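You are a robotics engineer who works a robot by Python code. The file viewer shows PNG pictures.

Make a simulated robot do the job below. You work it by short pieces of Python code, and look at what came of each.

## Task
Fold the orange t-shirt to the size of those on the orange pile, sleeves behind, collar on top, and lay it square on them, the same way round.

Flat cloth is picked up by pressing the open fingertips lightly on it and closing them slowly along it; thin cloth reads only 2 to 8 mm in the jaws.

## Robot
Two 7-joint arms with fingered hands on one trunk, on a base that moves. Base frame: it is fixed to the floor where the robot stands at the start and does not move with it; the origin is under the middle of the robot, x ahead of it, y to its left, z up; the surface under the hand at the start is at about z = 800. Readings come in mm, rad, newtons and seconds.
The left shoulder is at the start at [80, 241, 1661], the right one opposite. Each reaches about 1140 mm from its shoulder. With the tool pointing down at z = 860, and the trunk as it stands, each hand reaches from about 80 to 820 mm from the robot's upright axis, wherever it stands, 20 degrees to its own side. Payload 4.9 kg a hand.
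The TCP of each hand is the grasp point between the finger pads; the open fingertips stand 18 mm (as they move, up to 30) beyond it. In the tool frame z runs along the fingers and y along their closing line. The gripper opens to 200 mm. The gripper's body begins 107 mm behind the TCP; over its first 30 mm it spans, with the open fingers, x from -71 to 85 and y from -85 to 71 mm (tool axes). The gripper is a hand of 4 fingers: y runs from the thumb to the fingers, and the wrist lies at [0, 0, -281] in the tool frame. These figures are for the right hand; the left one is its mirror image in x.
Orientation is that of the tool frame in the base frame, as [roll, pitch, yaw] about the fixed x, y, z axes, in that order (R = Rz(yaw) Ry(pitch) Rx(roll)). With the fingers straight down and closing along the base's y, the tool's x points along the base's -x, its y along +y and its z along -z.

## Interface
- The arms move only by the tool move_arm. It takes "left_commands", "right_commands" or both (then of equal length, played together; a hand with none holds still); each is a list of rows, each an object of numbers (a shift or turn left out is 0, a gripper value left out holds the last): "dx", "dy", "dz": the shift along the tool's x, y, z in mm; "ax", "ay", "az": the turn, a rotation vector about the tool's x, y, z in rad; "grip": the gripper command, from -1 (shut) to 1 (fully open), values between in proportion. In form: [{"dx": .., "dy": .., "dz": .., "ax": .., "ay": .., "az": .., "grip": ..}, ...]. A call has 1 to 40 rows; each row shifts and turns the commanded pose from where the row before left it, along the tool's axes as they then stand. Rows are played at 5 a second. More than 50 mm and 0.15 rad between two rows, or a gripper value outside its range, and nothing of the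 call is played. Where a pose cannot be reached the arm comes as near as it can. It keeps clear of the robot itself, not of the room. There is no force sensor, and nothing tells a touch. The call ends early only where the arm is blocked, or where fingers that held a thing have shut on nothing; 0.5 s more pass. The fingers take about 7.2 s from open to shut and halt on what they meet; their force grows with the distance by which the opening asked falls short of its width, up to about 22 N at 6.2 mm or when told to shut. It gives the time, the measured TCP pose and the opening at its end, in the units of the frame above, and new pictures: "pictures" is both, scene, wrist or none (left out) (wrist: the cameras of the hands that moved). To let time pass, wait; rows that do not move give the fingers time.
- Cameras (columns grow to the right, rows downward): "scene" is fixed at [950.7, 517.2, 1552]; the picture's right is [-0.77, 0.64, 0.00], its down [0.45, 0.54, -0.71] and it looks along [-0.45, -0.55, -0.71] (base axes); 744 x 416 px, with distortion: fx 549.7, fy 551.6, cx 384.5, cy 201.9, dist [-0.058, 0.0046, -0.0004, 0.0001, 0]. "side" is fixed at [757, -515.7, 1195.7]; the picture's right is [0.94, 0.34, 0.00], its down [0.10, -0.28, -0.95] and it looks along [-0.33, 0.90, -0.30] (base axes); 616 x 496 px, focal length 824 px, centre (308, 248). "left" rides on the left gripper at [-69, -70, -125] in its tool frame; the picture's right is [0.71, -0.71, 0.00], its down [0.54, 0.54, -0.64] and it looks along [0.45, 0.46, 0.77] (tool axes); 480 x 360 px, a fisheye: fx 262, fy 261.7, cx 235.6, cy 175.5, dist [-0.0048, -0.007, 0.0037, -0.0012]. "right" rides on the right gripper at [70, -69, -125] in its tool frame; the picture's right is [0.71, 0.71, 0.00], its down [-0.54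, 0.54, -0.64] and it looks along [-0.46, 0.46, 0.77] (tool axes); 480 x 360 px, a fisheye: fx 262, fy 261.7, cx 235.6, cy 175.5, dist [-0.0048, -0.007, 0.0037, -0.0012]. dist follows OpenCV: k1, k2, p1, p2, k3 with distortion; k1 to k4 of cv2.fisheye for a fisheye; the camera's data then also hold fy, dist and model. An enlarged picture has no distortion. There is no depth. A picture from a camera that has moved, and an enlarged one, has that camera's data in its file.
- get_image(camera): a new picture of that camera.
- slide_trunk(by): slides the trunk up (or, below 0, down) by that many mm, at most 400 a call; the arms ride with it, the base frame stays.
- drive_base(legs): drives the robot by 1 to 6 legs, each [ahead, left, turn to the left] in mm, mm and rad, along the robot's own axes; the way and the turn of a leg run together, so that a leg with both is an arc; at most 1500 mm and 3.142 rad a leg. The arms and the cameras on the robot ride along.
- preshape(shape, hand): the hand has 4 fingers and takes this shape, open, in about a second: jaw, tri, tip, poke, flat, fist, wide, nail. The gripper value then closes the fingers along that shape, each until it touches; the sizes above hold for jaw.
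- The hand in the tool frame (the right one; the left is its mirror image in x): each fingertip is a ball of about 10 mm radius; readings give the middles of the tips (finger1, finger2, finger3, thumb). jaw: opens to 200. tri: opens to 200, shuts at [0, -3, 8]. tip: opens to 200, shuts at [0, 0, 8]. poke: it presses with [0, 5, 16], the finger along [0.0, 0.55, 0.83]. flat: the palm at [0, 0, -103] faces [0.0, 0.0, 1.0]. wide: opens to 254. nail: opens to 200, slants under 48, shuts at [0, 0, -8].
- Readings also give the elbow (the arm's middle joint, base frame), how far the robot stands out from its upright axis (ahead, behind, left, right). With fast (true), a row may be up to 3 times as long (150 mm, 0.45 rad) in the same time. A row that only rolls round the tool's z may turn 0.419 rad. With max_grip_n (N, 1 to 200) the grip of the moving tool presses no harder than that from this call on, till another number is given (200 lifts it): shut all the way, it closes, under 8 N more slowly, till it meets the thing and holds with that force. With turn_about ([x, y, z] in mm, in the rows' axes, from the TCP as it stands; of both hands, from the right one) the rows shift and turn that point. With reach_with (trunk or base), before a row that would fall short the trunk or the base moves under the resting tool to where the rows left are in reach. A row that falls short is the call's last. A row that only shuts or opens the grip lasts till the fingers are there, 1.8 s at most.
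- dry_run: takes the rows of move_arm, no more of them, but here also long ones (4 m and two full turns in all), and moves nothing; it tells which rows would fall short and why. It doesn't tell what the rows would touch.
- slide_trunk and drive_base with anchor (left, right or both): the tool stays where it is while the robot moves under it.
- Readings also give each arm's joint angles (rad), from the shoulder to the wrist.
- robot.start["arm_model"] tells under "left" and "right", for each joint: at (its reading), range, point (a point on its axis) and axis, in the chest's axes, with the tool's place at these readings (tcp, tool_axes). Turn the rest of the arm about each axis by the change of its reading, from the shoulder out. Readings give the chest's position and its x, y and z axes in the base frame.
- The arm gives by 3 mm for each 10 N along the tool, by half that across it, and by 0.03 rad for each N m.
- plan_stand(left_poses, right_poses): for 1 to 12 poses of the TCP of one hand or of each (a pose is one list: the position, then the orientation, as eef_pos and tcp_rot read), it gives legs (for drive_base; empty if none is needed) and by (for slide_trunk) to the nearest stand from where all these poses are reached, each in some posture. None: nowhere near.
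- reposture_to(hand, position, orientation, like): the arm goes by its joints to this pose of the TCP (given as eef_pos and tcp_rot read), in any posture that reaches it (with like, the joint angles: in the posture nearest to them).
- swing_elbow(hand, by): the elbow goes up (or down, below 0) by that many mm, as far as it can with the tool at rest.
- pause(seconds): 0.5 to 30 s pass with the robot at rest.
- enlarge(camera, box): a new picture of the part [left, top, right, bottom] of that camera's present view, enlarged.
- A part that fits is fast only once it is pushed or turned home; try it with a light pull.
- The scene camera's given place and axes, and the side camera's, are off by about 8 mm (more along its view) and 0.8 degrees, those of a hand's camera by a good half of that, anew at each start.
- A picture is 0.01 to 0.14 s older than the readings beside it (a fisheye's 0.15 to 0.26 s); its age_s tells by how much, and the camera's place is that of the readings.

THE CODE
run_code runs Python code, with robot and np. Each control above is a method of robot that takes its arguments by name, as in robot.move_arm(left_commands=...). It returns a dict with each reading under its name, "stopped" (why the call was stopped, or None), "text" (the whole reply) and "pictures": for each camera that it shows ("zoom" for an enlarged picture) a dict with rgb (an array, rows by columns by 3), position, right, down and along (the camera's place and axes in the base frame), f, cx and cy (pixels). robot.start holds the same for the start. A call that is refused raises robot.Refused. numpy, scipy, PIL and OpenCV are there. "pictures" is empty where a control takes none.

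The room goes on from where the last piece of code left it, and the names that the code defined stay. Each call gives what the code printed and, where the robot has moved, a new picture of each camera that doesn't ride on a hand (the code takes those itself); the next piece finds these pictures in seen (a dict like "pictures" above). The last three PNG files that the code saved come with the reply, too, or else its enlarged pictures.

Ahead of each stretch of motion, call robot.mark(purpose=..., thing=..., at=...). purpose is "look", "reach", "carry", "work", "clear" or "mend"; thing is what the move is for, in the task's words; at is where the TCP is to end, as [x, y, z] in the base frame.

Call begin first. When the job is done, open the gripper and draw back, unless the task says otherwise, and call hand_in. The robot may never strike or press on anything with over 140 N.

Request:
begin()

```text
The code runs in /workdir/runs/start0.
time: 0.0
left_eef_pos: [590.3, 497.0, 1099.7]
left_tcp_rot: [3.14, -0.002, -3.14]
left_opening: 199.8
left_shape: jaw
left_fingertips: [[-110.2, 0.0, 7.1], [0.2, 109.8, 8.3], [110.2, -0.1, 7.4], [0.5, -109.6, 7.5]]
left_joint angles: [-0.466, 0.812, 1.506, 1.702, -0.817, -1.703, 0.417]
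left_elbow: [390.0, 131.0, 1355.0]
right_eef_pos: [619.8, -118.5, 1051.3]
right_tcp_rot: [3.142, -0.002, 3.142]
right_opening: 199.8
right_shape: jaw
right_fingertips: [[109.3, 0.1, 8.1], [0.2, 108.0, 7.1], [-108.8, 0.5, 7.9], [0.4, -109.9, 7.4]]
right_joint angles: [0.749, 0.642, -1.459, 1.674, 0.644, -1.717, -0.777]
right_elbow: [307.0, -396.0, 1306.0]
trunk travel left (down, up): [-679.0, 161.0]
robot x, y, heading: [-1.8, 1.2, 0.002]
stands out: [740.0, 300.0, 620.0, 490.0]
chest position: [7.3, 0.0, 1660.8]
chest axes: [[1.0, -0.0001, -0.0044], [0.0001, 1.0, 0.0], [0.0044, 0.0, 1.0]]
at 0 s; pictures: scene, side
```

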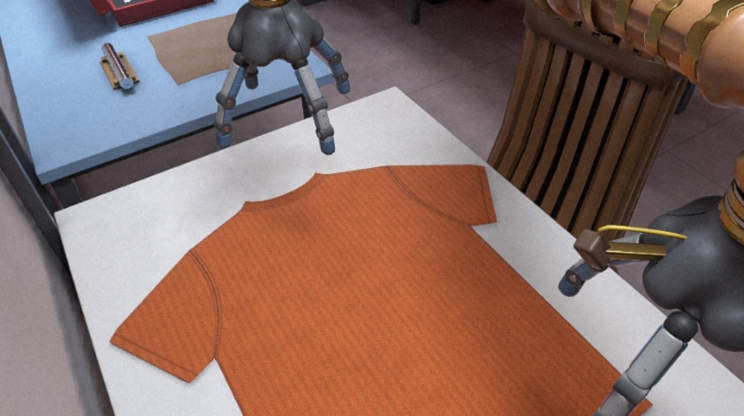

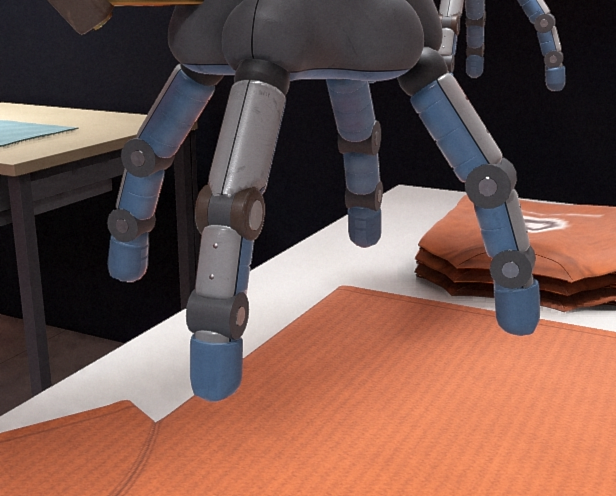

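```python
from PIL import Image
import json
print(robot.start.keys())
print(robot.start['arm_model'])
P={}
for c in ['scene','side','left','right']:
    r=robot.get_image(camera=c)
    p=r['pictures'][c]; P[c]=p
    print(c,{k:v for k,v in p.items() if k!='rgb'})
for c in ['left','right']:
    Image.fromarray(P[c]['rgb']).resize((960,720),Image.LANCZOS).save(c+'.png')
Image.fromarray(P['scene']['rgb']).resize((1488,832),Image.LANCZOS).save('scene.png')
```

```text
dict_keys(['stopped', 'text', 'time', 'left_eef_pos', 'left_tcp_rot', 'left_opening', 'left_shape', 'left_fingertips', 'left_joint angles', 'left_elbow', 'right_eef_pos', 'right_tcp_rot', 'right_opening', 'right_shape', 'right_fingertips', 'right_joint angles', 'right_elbow', 'trunk travel left (down, up)', 'robot x, y, heading', 'stands out', 'chest position', 'chest axes', 'pictures', 'arm_model'])
{'left': {'at': [-0.46653, 0.8121, 1.50657, 1.70117, -0.81734, -1.70362, 0.41696], 'range': [[-1.8675, 1.8675], [-1.15192, 2.16421], [-2.56563, 2.56563], [0.03491, 2.56563], [-2.86234, 2.86234], [-2.00713, 2.00713], [-3.00197, 3.00197]], 'point': [[72.2, 240.9, 110.8], [72.7, 240.9, 0.5], [160.0, 197.1, -91.4], [384.1, 131.0, -303.9], [466.2, 242.0, -313.6], [578.3, 496.5, -275.0], [578.8, 496.6, -345.0]], 'axis': [[-0.0044, 0.0, 1.0], [-0.4498, -0.8931, -0.002], [-0.6512, 0.3264, 0.6851], [0.5811, -0.3662, 0.7268], [-0.3994, -0.9064, -0.1374], [0.9147, -0.404, 0.0064], [-0.0078, -0.002, 1.0]], 'slides': [False, False, False, False, False, False, False], 'tcp': [580.5, 497.0, -555.7], 'tool_axes': [[-1.0, -0.001, -0.0078], [-0.0011, 1.0, 0.002], [0.0078, 0.002, -1.0]]}, 'right': {'at': [0.7491, 0.64246, -1.4584, 1.67464, 0.64455, -1.71828, -0.77632], 'range': [[-1.8675, 1.8675], [-1.15192, 2.16421], [-2.56563, 2.56563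], [0.03491, 2.56563], [-2.86234, 2.86234], [-2.00713, 2.00713], [-3.00197, 3.00197]], 'point': [[72.2, -241.0, 110.8], [72.7, -241.0, 0.5], [132.0, -295.7, -106.7], [301.2, -395.8, -353.8], [414.0, -316.6, -366.2], [608.4, -118.6, -323.3], [608.9, -118.6, -393.3]], 'axis': [[0.0044, 0.0, -1.0], [-0.681, -0.7323, -0.003], [0.4423, -0.408, -0.7987], [0.5036, -0.6238, 0.5976], [0.6923, 0.7053, 0.1528], [0.7131, -0.701, 0.0049], [0.0077, 0.0008, -1.0]], 'slides': [False, False, False, False, False, False, False], 'tcp': [610.5, -118.4, -604.0], 'tool_axes': [[-1.0, 0.0005, -0.0077], [0.0005, 1.0, 0.0008], [0.0077, 0.0008, -1.0]]}}
scene {'position': array([ 950.7,  517.2, 1552. ]), 'right': array([-0.7705,  0.6374,  0.    ]), 'down': array([ 0.4503,  0.5444, -0.7077]), 'along': array([-0.4511, -0.5453, -0.7065]), 'f': 549.7, 'cx': 384.5, 'cy': 201.9, 'fy': 551.6, 'dist': array([-0.058 ,  0.0046, -0.0004,  0.0001,  0.    ]), 'model': 'radial', 'age_s': 0.087}
side {'position': array([ 757. , -515.7, 1195.7]), 'right': array([0.9396, 0.3423, 0.    ]), 'down': array([ 0.1035, -0.284 , -0.9532]), 'along': array([-0.3262,  0.8956, -0.3023]), 'f': 824.3, 'cx': 308.0, 'cy': 248.0, 'age_s': 0.05}
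left {'position': array([ 659.3,  427.3, 1224.2]), 'right': array([-0.707 , -0.7073, -0.0022]), 'down': array([-0.5418,  0.5396,  0.6445]), 'along': array([-0.4545,  0.4568, -0.7647]), 'f': 262.0, 'cx': 235.6, 'cy': 175.5, 'fy': 261.7, 'dist': array([-0.0048, -0.007 ,  0.0037, -0.0012]), 'model': 'fisheye', 'age_s': 0.22}
right {'position': array([ 549.6, -188.3, 1177.1]), 'right': array([-0.706 ,  0.7082,  0.0011]), 'down': array([0.5424, 0.5398, 0.6439]), 'along': array([ 0.4554,  0.4552, -0.7651]), 'f': 262.0, 'cx': 235.6, 'cy': 175.5, 'fy': 261.7, 'dist': array([-0.0048, -0.007 ,  0.0037, -0.0012]), 'model': 'fisheye', 'age_s': 0.175}
at 0 s; pictures: left.png, right.png, scene.png
```

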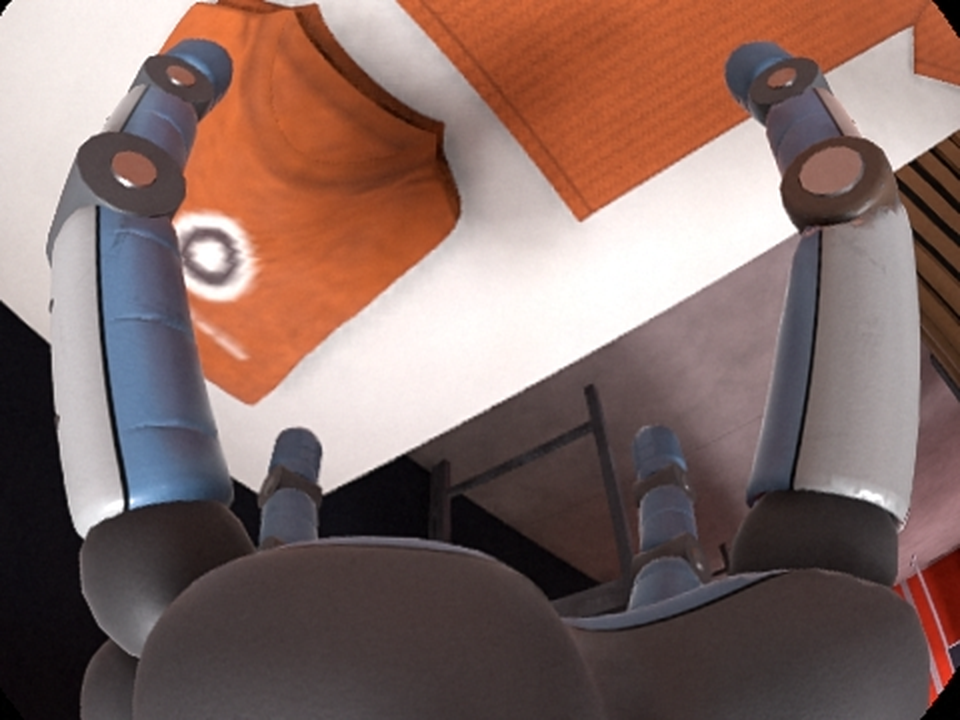

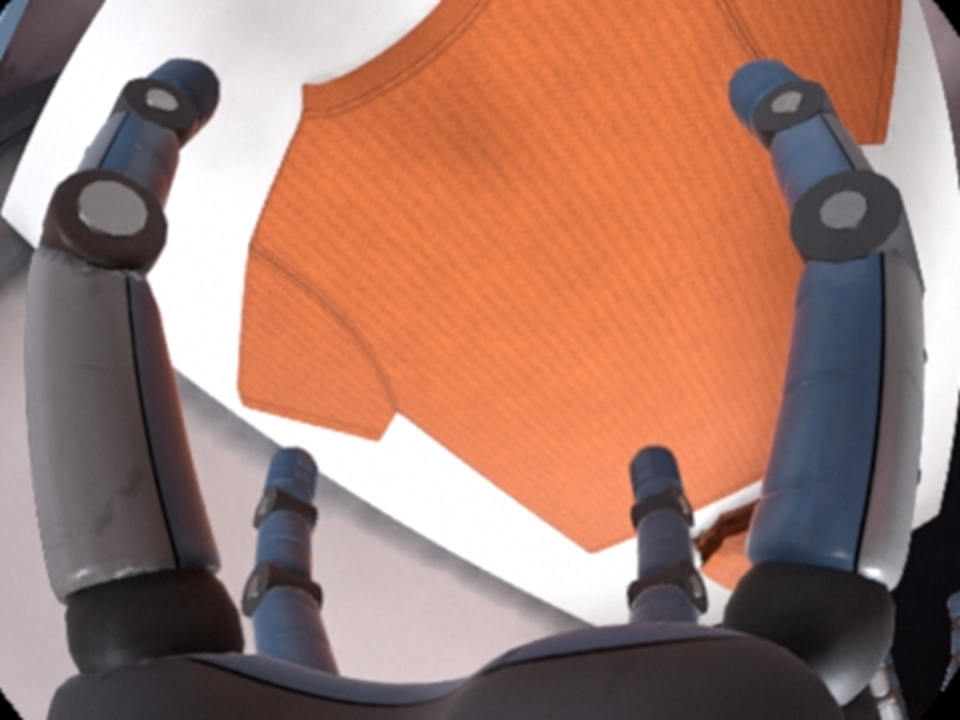

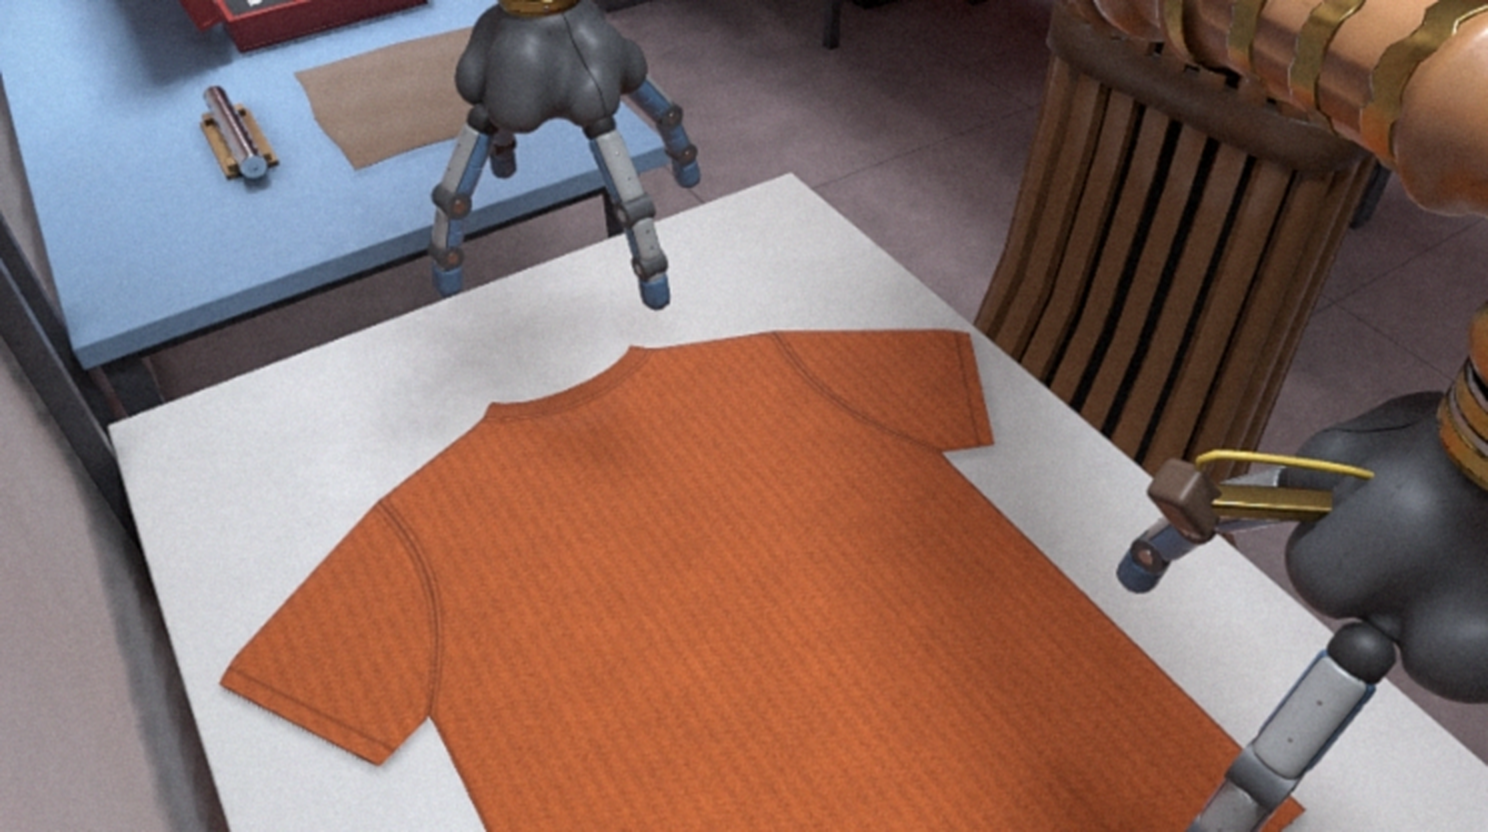

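```python
import cv2
from PIL import ImageDraw
def proj(p,X):
    X=np.asarray(X,float); d=X-p['position']
    R=np.array([p['right'],p['down'],p['along']]); c=d@R.T
    z=c[...,2]; x=c[...,0]/z; y=c[...,1]/z
    m=p.get('model'); fy=p.get('fy',p['f'])
    if m=='fisheye':
        rr=np.hypot(c[...,0],c[...,1]); th=np.arctan2(rr,z); k=p['dist']
        td=th*(1+k[0]*th**2+k[1]*th**4+k[2]*th**6+k[3]*th**8)
        x=c[...,0]/np.maximum(rr,1e-9)*td; y=c[...,1]/np.maximum(rr,1e-9)*td
        bad=th>1.4
    elif m=='radial':
        k1,k2,p1,p2,k3=p['dist']; r2=x*x+y*y; s=1+k1*r2+k2*r2*r2+k3*r2**3
        x,y=x*s+2*p1*x*y+p2*(r2+2*x*x), y*s+p1*(r2+2*y*y)+2*p2*x*y
        bad=(z<=0)|(r2>2)
    else: bad=z<=0
    u=p['f']*x+p['cx']; v=fy*y+p['cy']
    return np.stack([np.where(bad,-1e4,u),np.where(bad,-1e4,v)],-1)
def ray(p,uv):
    uv=np.array(uv,float).reshape(1,1,2); fy=p.get('fy',p['f'])
    K=np.array([[p['f'],0,p['cx']],[0,fy,p['cy']],[0,0,1]]); m=p.get('model')
    if m=='fisheye': n=cv2.fisheye.undistortPoints(uv,K,np.array(p['dist']))[0,0]
    elif m=='radial': n=cv2.undistortPoints(uv,K,np.array(p['dist']))[0,0]
    else: n=[(uv[0,0,0]-p['cx'])/p['f'],(uv[0,0,1]-p['cy'])/fy]
    d=n[0]*p['right']+n[1]*p['down']+p['along']; return d/np.linalg.norm(d)
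def onz(p,uv,z=800):
    d=ray(p,uv); return p['position']+d*(z-p['position'][2])/d[2]
def tri(obs):
    A=np.zeros((3,3));b=np.zeros(3)
    for p,uv in obs:
        d=ray(p,uv);M=np.eye(3)-np.outer(d,d);A+=M;b+=M@p['position']
    X=np.linalg.solve(A,b)
    return X,[round(float(np.linalg.norm(np.cross(X-p['position'],ray(p,uv)))),1) for p,uv in obs]
def top(p,z=800,xr=(200,1100),yr=(-500,900),s=1.0,name=None,grid=100):
    # picture: up = +x, left = +y
    xs=np.arange(xr[1],xr[0],-1/s); ys=np.arange(yr[1],yr[0],-1/s)
    Y,X=np.meshgrid(ys,xs); uv=proj(p,np.stack([X,Y,np.full_like(X,z)],-1)).astype(np.float32)
    im=cv2.remap(p['rgb'],uv[...,0],uv[...,1],cv2.INTER_CUBIC)
    if name:
        I=Image.fromarray(im); D=ImageDraw.Draw(I,'RGBA')
        for x in range(int(np.ceil(xr[0]/grid))*grid,xr[1]+1,grid):
            v=(xr[1]-x)*s; D.line([(0,v),(I.width,v)],fill=(0,255,255,90)); D.text((2,v+1),str(x),fill=(0,255,0))
        for y in range(int(np.ceil(yr[0]/grid))*grid,yr[1]+1,grid):
            u=(yr[1]-y)*s; D.line([(u,0),(u,I.height)],fill=(0,255,255,90)); D.text((u+2,2),str(y),fill=(0,255,0))
        I.save(name)
    return im
for c in ['scene','left','right']: top(P[c],name='top_'+c+'.png')
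```

```text
at 0 s; pictures: top_scene.png, top_left.png, top_right.png
```

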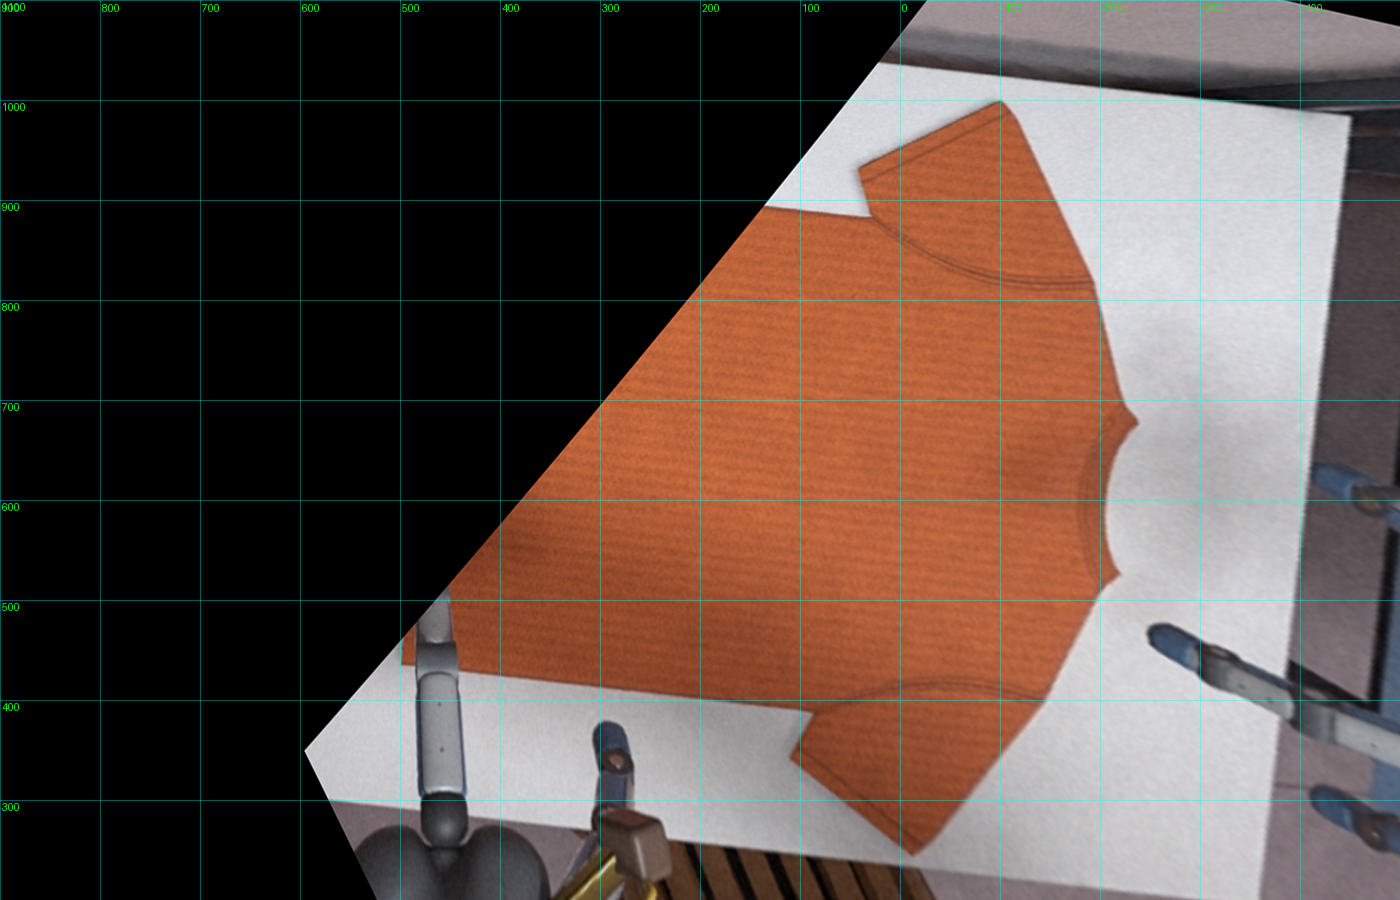

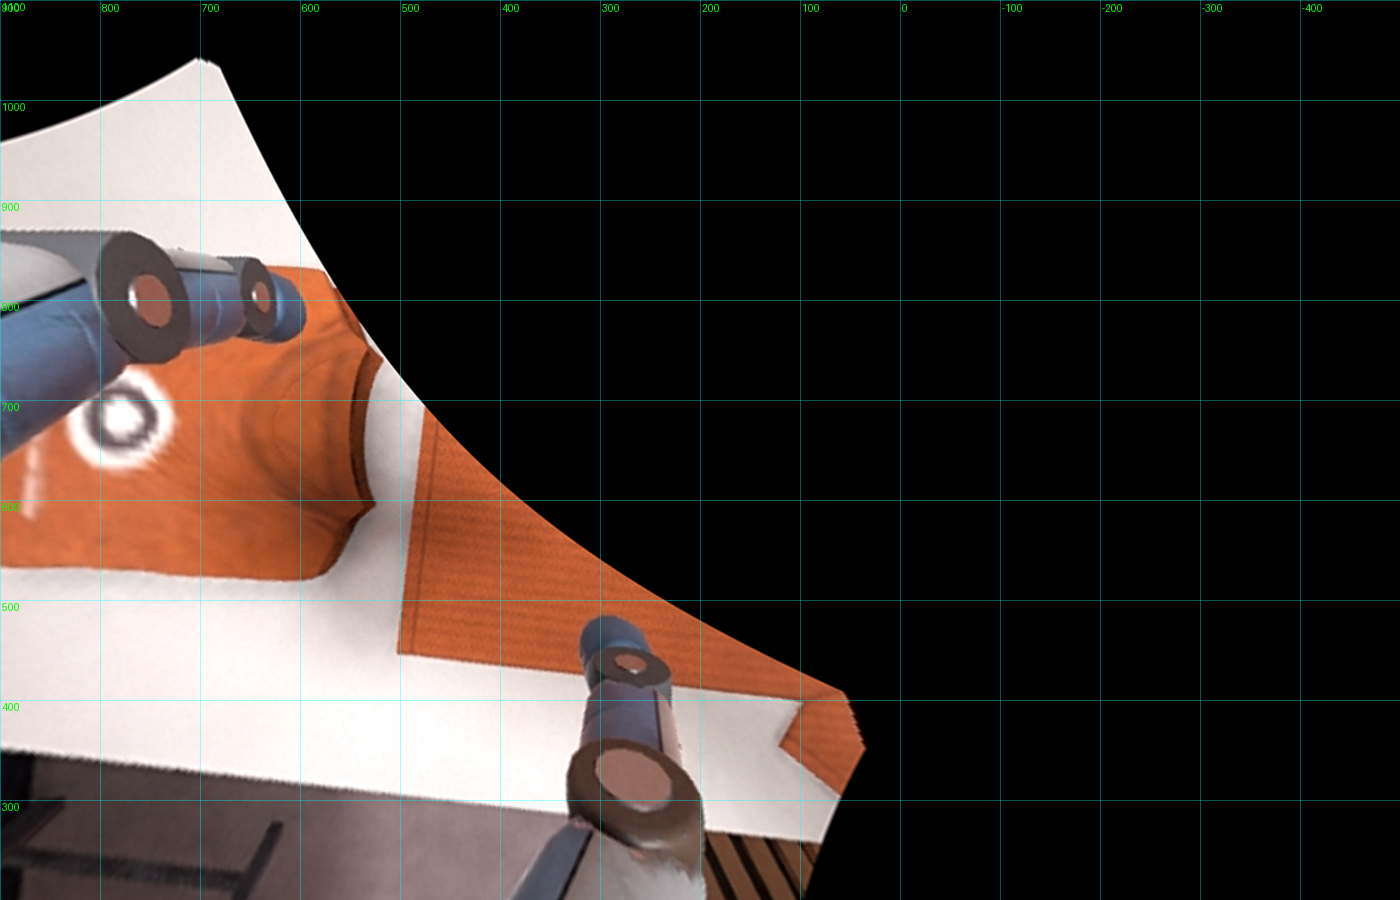

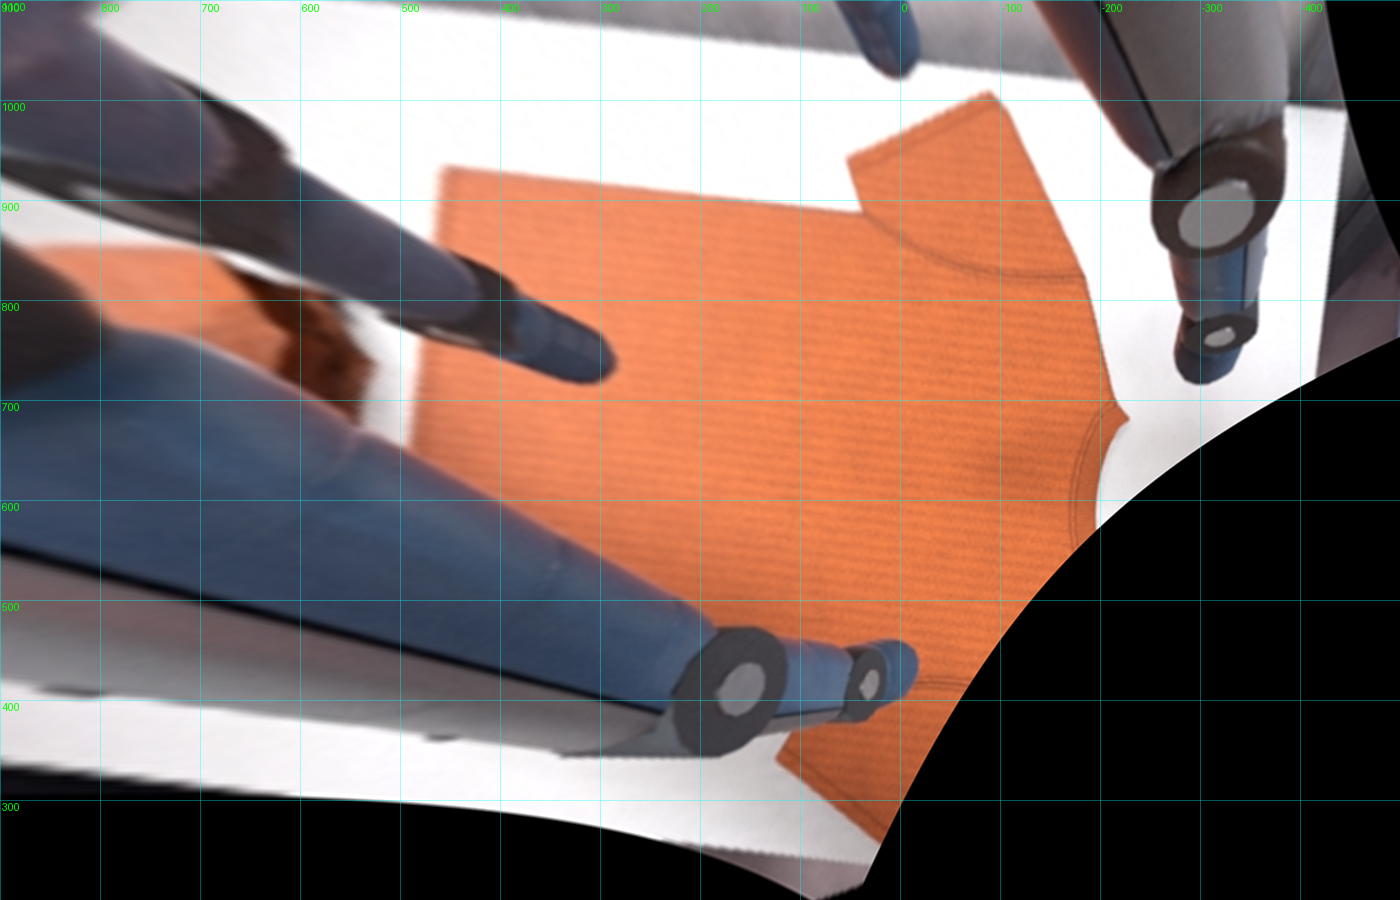

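```python
def zoom(c,box,name):
    r=robot.enlarge(camera=c,box=box); p=r['pictures']['zoom']; Image.fromarray(p['rgb']).save(name); print(name,p['rgb'].shape,{k:(np.round(v,3) if k!='model' else v) for k,v in p.items() if k!='rgb'}); return p
Z1=zoom('side',[396,170,616,340],'z1.png')
Z2=zoom('left',[60,0,300,220],'z2.png')
Z3=zoom('right',[280,210,400,310],'z3.png')
```

```text
z1.png (496, 616, 3) {'position': array([ 757. , -515.7, 1195.7]), 'right': array([0.94 , 0.342, 0.   ]), 'down': array([ 0.104, -0.284, -0.953]), 'along': array([-0.326,  0.896, -0.302]), 'f': np.float64(2308.0), 'cx': np.float64(-246.4), 'cy': np.float64(228.4), 'age_s': np.float64(0.05)}
z2.png (480, 480, 3) {'position': array([ 659.3,  427.3, 1224.2]), 'right': array([-0.707, -0.707, -0.002]), 'down': array([-0.542,  0.54 ,  0.644]), 'along': array([-0.454,  0.457, -0.765]), 'f': np.float64(368.9), 'cx': np.float64(369.1), 'cy': np.float64(386.8), 'age_s': np.float64(0.22)}
z3.png (480, 480, 3) {'position': array([ 549.6, -188.3, 1177.1]), 'right': array([-0.706,  0.708,  0.001]), 'down': array([0.542, 0.54 , 0.644]), 'along': array([ 0.455,  0.455, -0.765]), 'f': np.float64(739.2), 'cx': np.float64(-127.6), 'cy': np.float64(-58.4), 'age_s': np.float64(0.175)}
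at 0 s; pictures: z1.png, z2.png, z3.png
```

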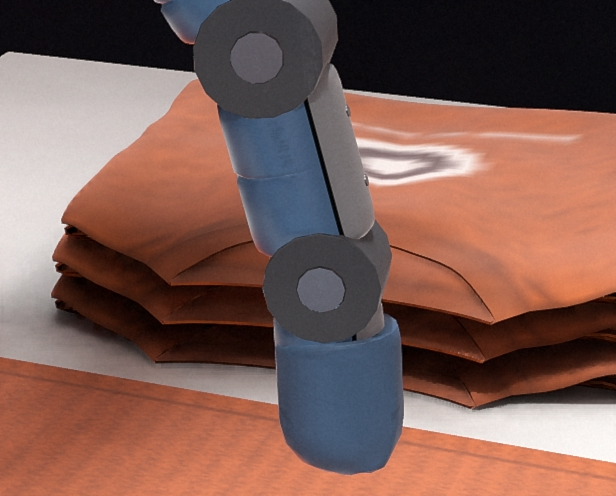

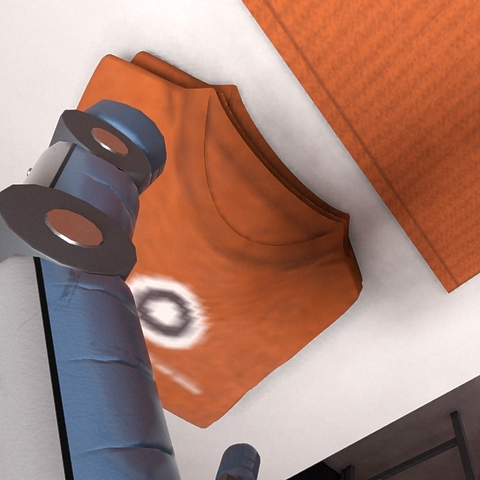

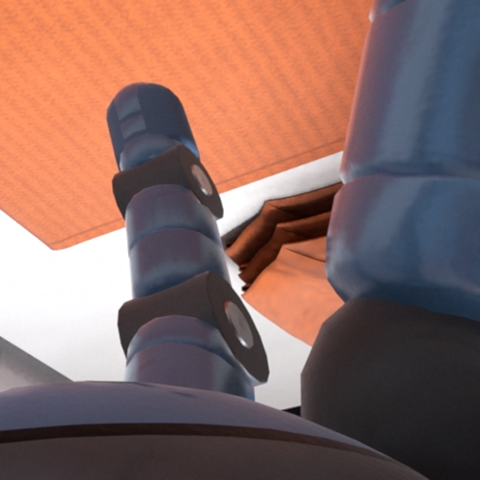

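```python
print('collar near',tri([(Z1,(170,285)),(Z2,(346,229))]))
print('collar far',tri([(Z1,(494,322)),(Z2,(210,88))]))
print('bottom near',tri([(Z1,(193,81)),(Z2,(205,428))]))
print('shoulder near',tri([(Z1,(63,218)),(Z2,(362,290))]))
print('hem near',tri([(P['side'],(341,286)),(Z2,(450,292)),(P['scene'],(652,404))]))
print('armpit near',tri([(P['side'],(157,422)),(P['left'],(457,13.5)),(P['scene'],(471.5,226))]))
print('sleeve near',tri([(P['side'],(130,401)),(P['left'],(457,37)),(P['scene'],(496.5,221.5))]))
print('armpit far',tri([(P['right'],(198.5,205.5)),(P['scene'],(215,358))]))
print('collar far',tri([(P['right'],(151.5,42)),(P['scene'],(246,201))]))
print('table corner', onz(Z1,(8,53)), onz(P['left'],(162,247)))
top(Z2,z=850,xr=(400,950),yr=(420,1000),s=2,name='t1.png',grid=50)
top(P['side'],z=850,xr=(400,950),yr=(420,1000),s=2,name='t2.png',grid=50);
```

```text
collar near (array([590.41749976, 527.450854  , 837.97412279]), [2.6, 2.6])
collar far (array([740.39923684, 523.33983503, 840.67162457]), [5.1, 5.1])
bottom near (array([544.77329601, 875.18461899, 851.95060091]), [6.5, 6.5])
shoulder near (array([534.74963682, 557.07140145, 855.19210854]), [6.2, 6.2])
hem near (array([439.50147056, 499.75290892, 802.35720502]), [4.1, 6.2, 2.2])
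armpit near (array([387.27184321,  90.19752454, 798.53690699]), [4.5, 6.5, 2.5])
sleeve near (array([343.61684604, 114.17548588, 799.75240018]), [5.4, 7.8, 3.4])
armpit far (array([882.86165916,  35.0636604 , 806.21426976]), [0.6, 0.6])
collar far (array([ 679.08553451, -227.89884051,  808.12514476]), [1.0, 1.0])
table corner [ 360.20196607 1128.16564578  800.        ] [ 365.01135602 1030.50727103  800.        ]
at 0 s; pictures: t1.png, t2.png
```

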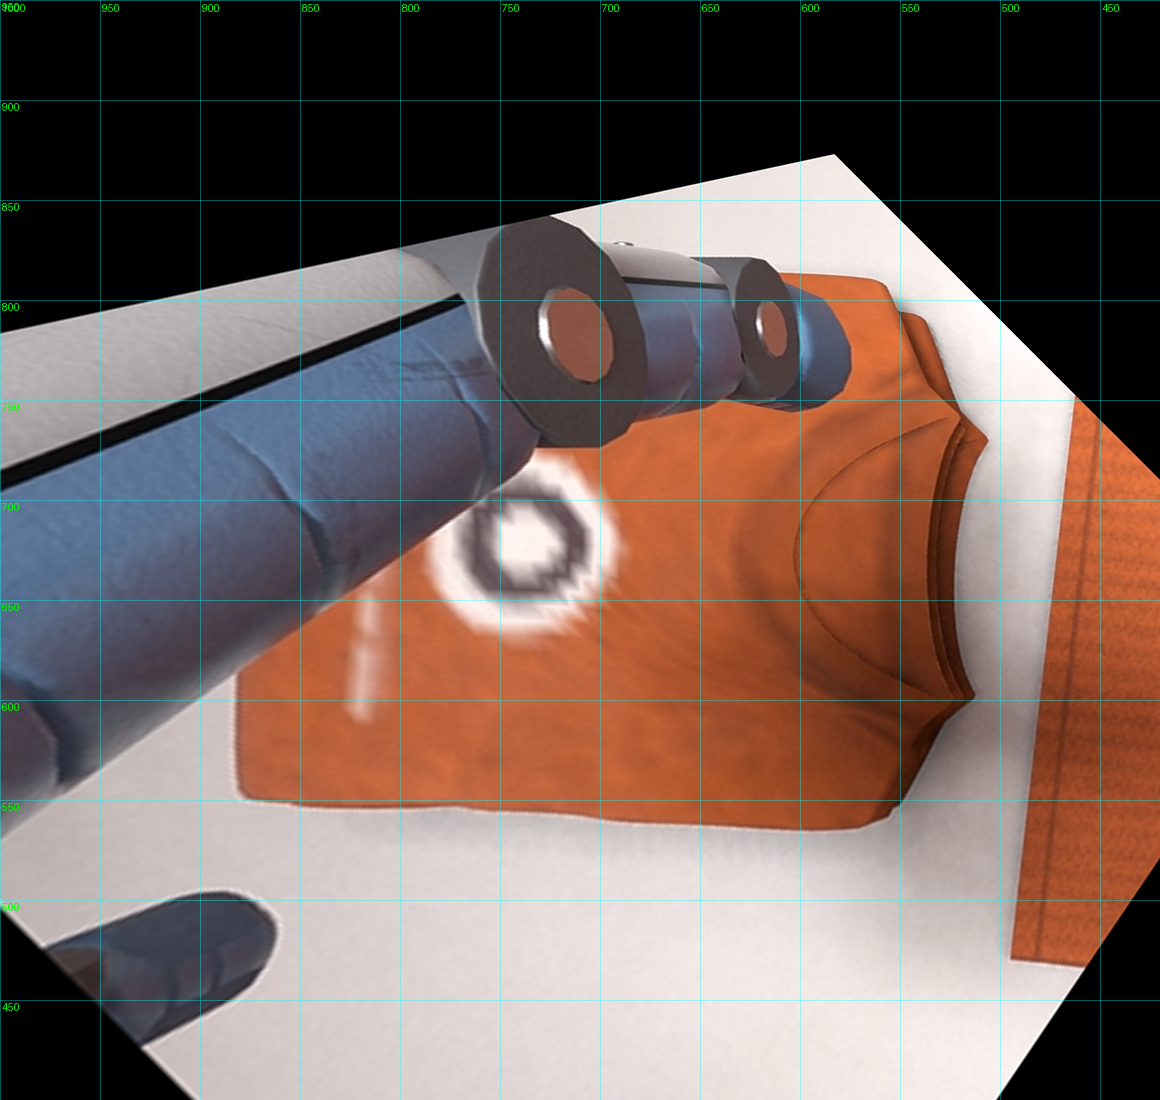

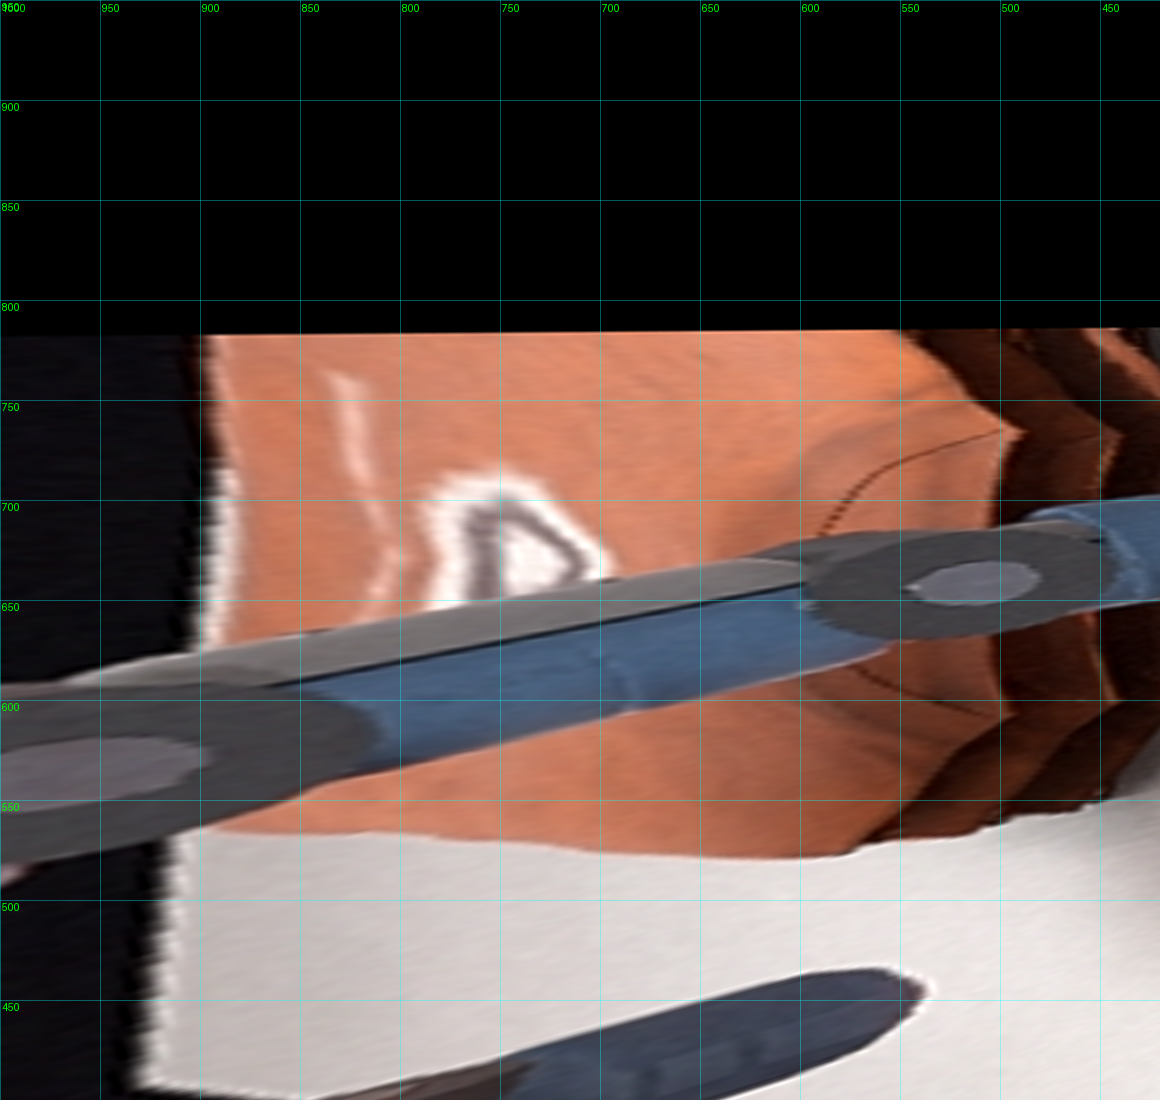

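```python
from scipy.spatial.transform import Rotation as Ro
I=Image.fromarray(P['scene']['rgb']).resize((1488,832),Image.LANCZOS); D=ImageDraw.Draw(I)
for z in [400,600,800,900,1000]:
    for rr,col in [(100,'lime'),(150,'cyan')]:
        t=np.linspace(0,2*np.pi,60); uv=proj(P['scene'],np.stack([rr*np.cos(t),rr*np.sin(t),z+0*t],-1))*2
        D.line([tuple(a) for a in uv],fill=col)
    uv=proj(P['scene'],[0,0,z])*2; D.text(tuple(uv),str(z),fill='yellow')
I.save('a.png')
down=[np.pi,0,np.pi]
for L,R_ in [([905,430,812],[975,-85,812]),([460,480,812],[275,-5,812])]:
    r=robot.plan_stand(left_poses=[L+down],right_poses=[R_+down]); print(r['text'])
print(robot.start['text'])
```

```text
legs: [[225.0, 75.0, 0.0]]
by: -400.0
legs: []
by: -100.0
time: 0.0
left_eef_pos: [590.3, 497.0, 1099.7]
left_tcp_rot: [3.14, -0.002, -3.14]
left_opening: 199.8
left_shape: jaw
left_fingertips: [[-110.2, 0.0, 7.1], [0.2, 109.8, 8.3], [110.2, -0.1, 7.4], [0.5, -109.6, 7.5]]
left_joint angles: [-0.466, 0.812, 1.506, 1.702, -0.817, -1.703, 0.417]
left_elbow: [390.0, 131.0, 1355.0]
right_eef_pos: [619.8, -118.5, 1051.3]
right_tcp_rot: [3.142, -0.002, 3.142]
right_opening: 199.8
right_shape: jaw
right_fingertips: [[109.3, 0.1, 8.1], [0.2, 108.0, 7.1], [-108.8, 0.5, 7.9], [0.4, -109.9, 7.4]]
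right_joint angles: [0.749, 0.642, -1.459, 1.674, 0.644, -1.717, -0.777]
right_elbow: [307.0, -396.0, 1306.0]
trunk travel left (down, up): [-679.0, 161.0]
robot x, y, heading: [-1.8, 1.2, 0.002]
stands out: [740.0, 300.0, 620.0, 490.0]
chest position: [7.3, 0.0, 1660.8]
chest axes: [[1.0, -0.0001, -0.0044], [0.0001, 1.0, 0.0], [0.0044, 0.0, 1.0]]
at 0 s; pictures: scene, side, a.png
```

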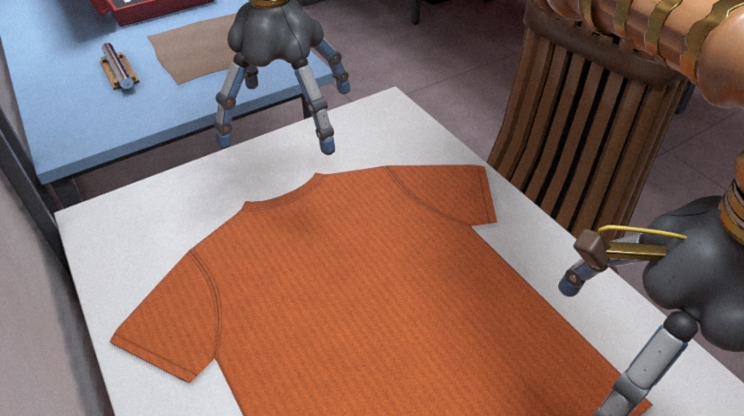

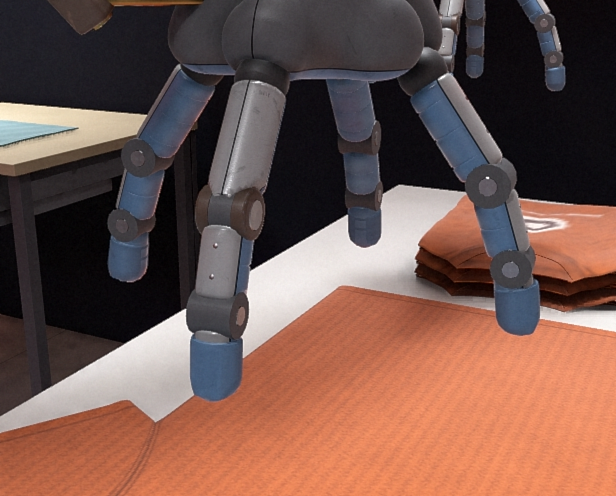

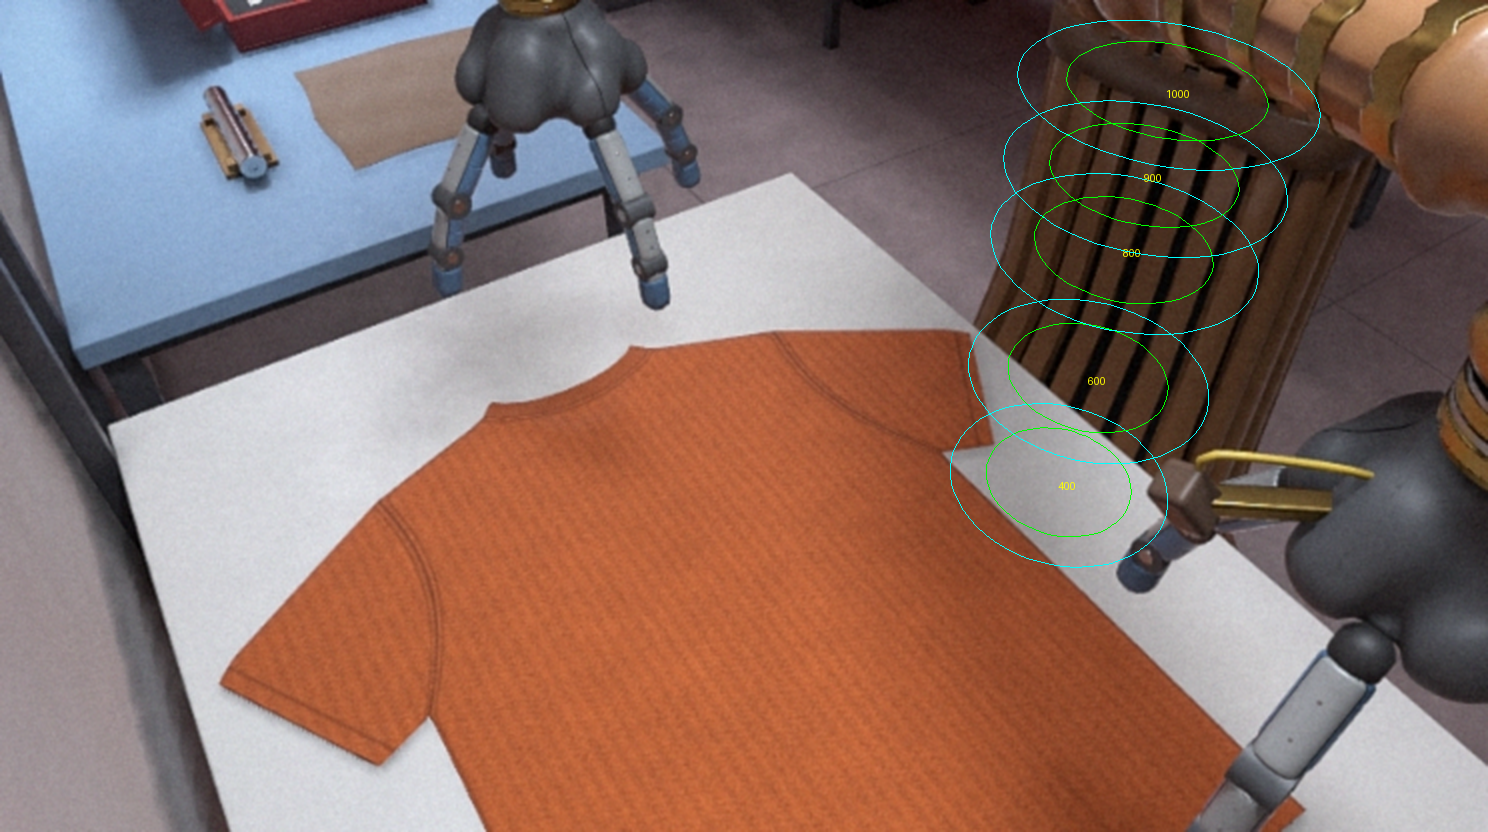

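```python
robot.mark(purpose='reach',thing='far sleeve and far hem corner of the orange t-shirt',at=[965,-63,812])
r=robot.preshape(shape='tip',hand='left'); r=robot.preshape(shape='tip',hand='right')
r=robot.slide_trunk(by=-260,anchor='both'); print(r['text']); last=r
for c in ['left','right']:
    P[c]=robot.get_image(camera=c)['pictures'][c]
Image.fromarray(np.hstack([P['left']['rgb'],P['right']['rgb']])).resize((1440,540),Image.LANCZOS).save('w.png')
```

```text
time: 6.1
left_eef_pos: [590.3, 496.8, 1100.7]
left_tcp_rot: [3.14, -0.002, -3.14]
left_opening: 199.5
left_shape: tip
left_fingertips: [[-146.2, 0.1, -13.3], [0.2, 109.8, 8.3], [145.9, -0.1, -13.0], [0.5, -109.6, 7.5]]
left_joint angles: [-0.363, 1.112, 1.223, 1.909, -1.208, -2.018, 0.192]
left_elbow: [474.0, 132.0, 1218.0]
right_eef_pos: [619.8, -118.8, 1052.8]
right_tcp_rot: [3.142, -0.002, 3.14]
right_opening: 199.5
right_shape: tip
right_fingertips: [[145.4, -0.9, -12.7], [0.2, 108.0, 7.1], [-145.8, -0.5, -13.5], [0.4, -109.9, 7.4]]
right_joint angles: [0.648, 1.004, -1.265, 1.951, 1.101, -2.019, -0.468]
right_elbow: [410.0, -441.0, 1174.0]
trunk travel left (down, up): [-419.0, 421.0]
robot x, y, heading: [-1.8, 1.2, 0.002]
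stands out: [780.0, 300.0, 620.0, 530.0]
chest position: [7.0, -0.2, 1403.4]
chest axes: [[1.0, -0.0001, -0.005], [0.0001, 1.0, 0.0001], [0.005, -0.0001, 1.0]]
at 6 s; pictures: scene, side, w.png
```

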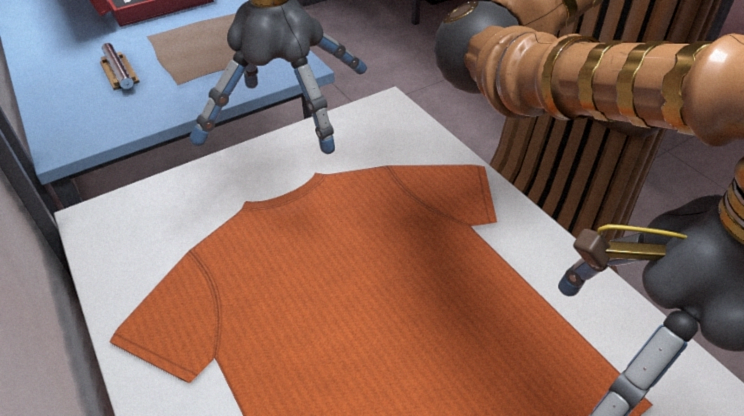

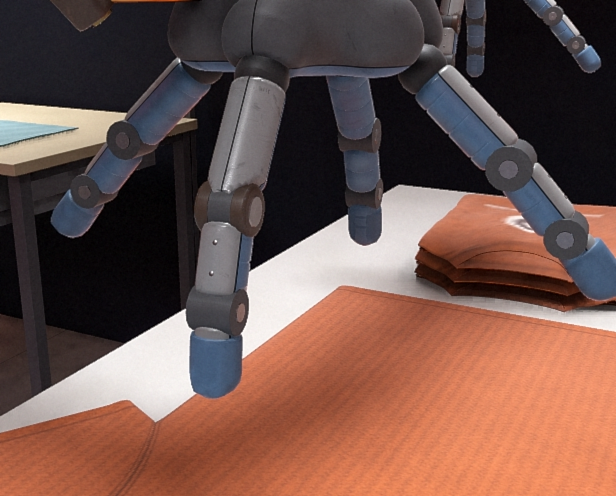

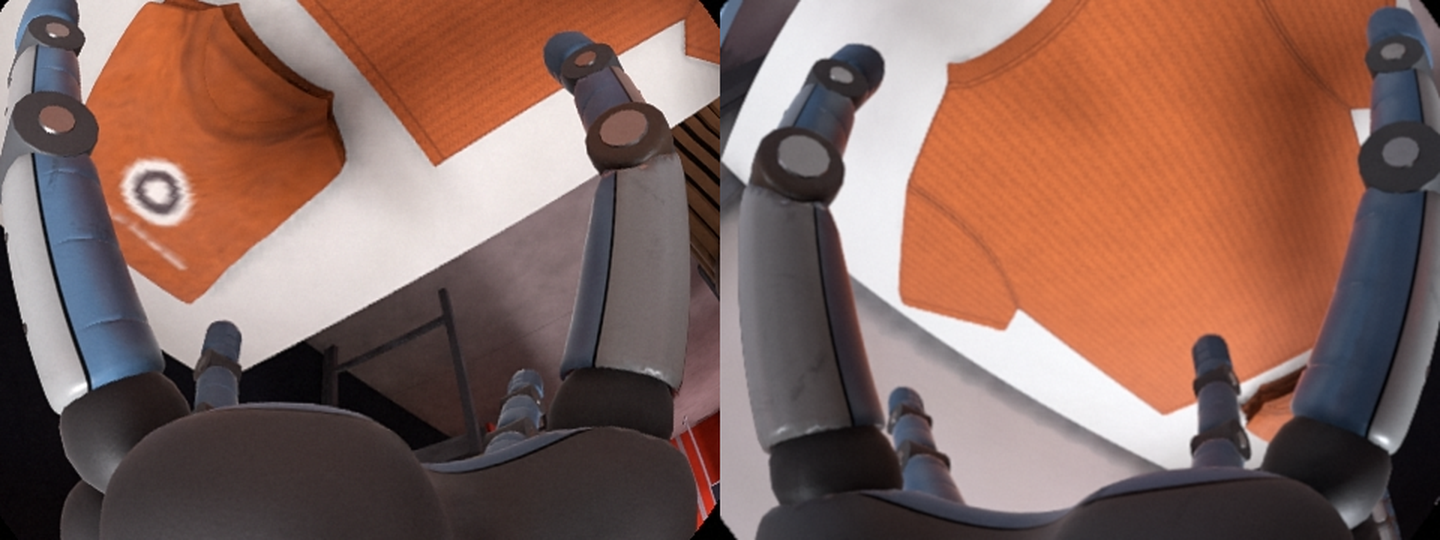

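```python
A=zoom('scene',[0,0,240,416],'z1.png')
B=zoom('right',[0,0,200,240],'z2.png')
C=zoom('scene',[440,0,744,260],'z3.png')
```

```text
z1.png (417, 744, 3) {'position': array([ 950.7,  517.2, 1552. ]), 'right': array([-0.77 ,  0.637,  0.   ]), 'down': array([ 0.45 ,  0.544, -0.708]), 'along': array([-0.451, -0.545, -0.706]), 'f': np.float64(532.0), 'cx': np.float64(390.3), 'cy': np.float64(201.9), 'age_s': np.float64(0.067)}
z2.png (480, 480, 3) {'position': array([ 549.7, -188.5, 1178.5]), 'right': array([-0.706,  0.708,  0.001]), 'down': array([0.543, 0.54 , 0.644]), 'along': array([ 0.455,  0.455, -0.765]), 'f': np.float64(191.5), 'cx': np.float64(410.5), 'cy': np.float64(410.5), 'age_s': np.float64(0.19)}
z3.png (417, 744, 3) {'position': array([ 950.7,  517.2, 1552. ]), 'right': array([-0.77 ,  0.637,  0.   ]), 'down': array([ 0.45 ,  0.544, -0.708]), 'along': array([-0.451, -0.545, -0.706]), 'f': np.float64(856.8), 'cx': np.float64(115.0), 'cy': np.float64(324.0), 'age_s': np.float64(0.067)}
at 6 s; pictures: z1.png, z2.png, z3.png
```

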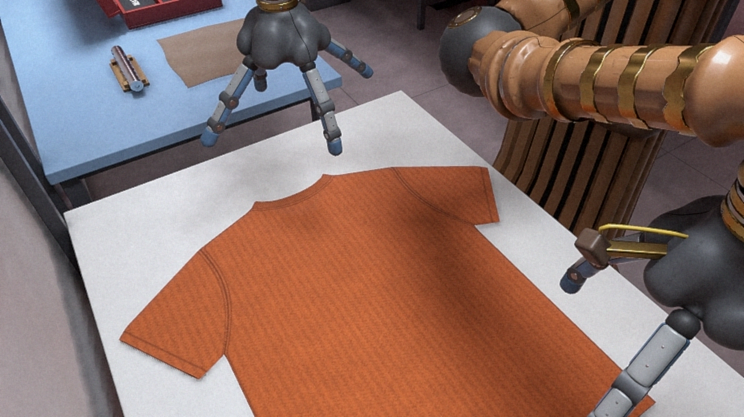

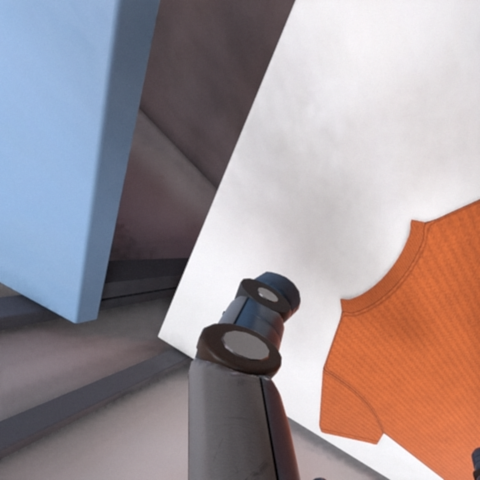

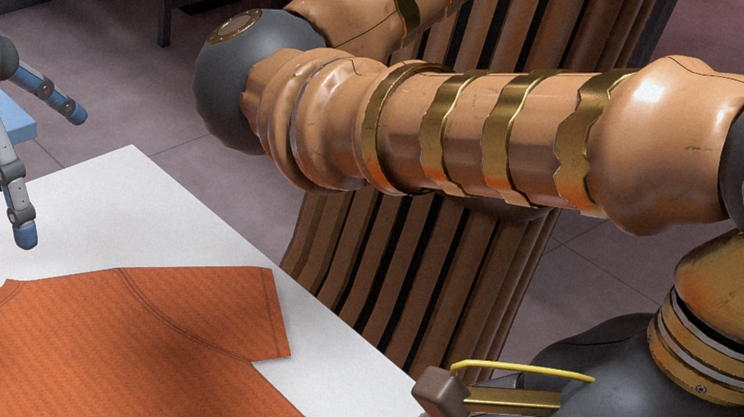

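```python
A=zoom('scene',[0,80,200,330],'z1.png')
B2=zoom('right',[0,60,130,210],'z2.png')
def az(p,uv):
    d=ray(p,uv); return np.degrees(np.arctan2(d[1],d[0]))
for uv in [(0,420),(150,350),(0,455),(185,368),(0,300),(0,330),(60,318)]: print('B',uv,az(B,uv))
for uv in [(0,108),(30,165),(0,135),(55,228),(0,160),(62,262)]: print('S',uv,az(P['scene'],uv))
```

```text
z1.png (417, 744, 3) {'position': array([ 950.7,  517.2, 1552. ]), 'right': array([-0.77 ,  0.637,  0.   ]), 'down': array([ 0.45 ,  0.544, -0.708]), 'along': array([-0.451, -0.545, -0.706]), 'f': np.float64(890.4), 'cx': np.float64(653.4), 'cy': np.float64(202.8), 'age_s': np.float64(0.067)}
z2.png (480, 480, 3) {'position': array([ 549.7, -188.5, 1178.5]), 'right': array([-0.706,  0.708,  0.001]), 'down': array([0.543, 0.54 , 0.644]), 'along': array([ 0.455,  0.455, -0.765]), 'f': np.float64(477.8), 'cx': np.float64(685.0), 'cy': np.float64(362.8), 'age_s': np.float64(0.19)}
B (0, 420) -27.441887016465586
B (150, 350) -28.616808780685144
B (0, 455) -24.11302586985287
B (185, 368) -23.151591603406185
B (0, 300) -39.701270843772825
B (0, 330) -36.542852760700285
B (60, 318) -36.569495918109524
S (0, 108) -88.65093706423269
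S (30, 165) -88.42172067701787
S (0, 135) -87.42548951627587
S (55, 228) -87.30989873339756
S (0, 160) -86.22966041228332
S (62, 262) -85.97932403378124
at 6 s; pictures: z1.png, z2.png
```

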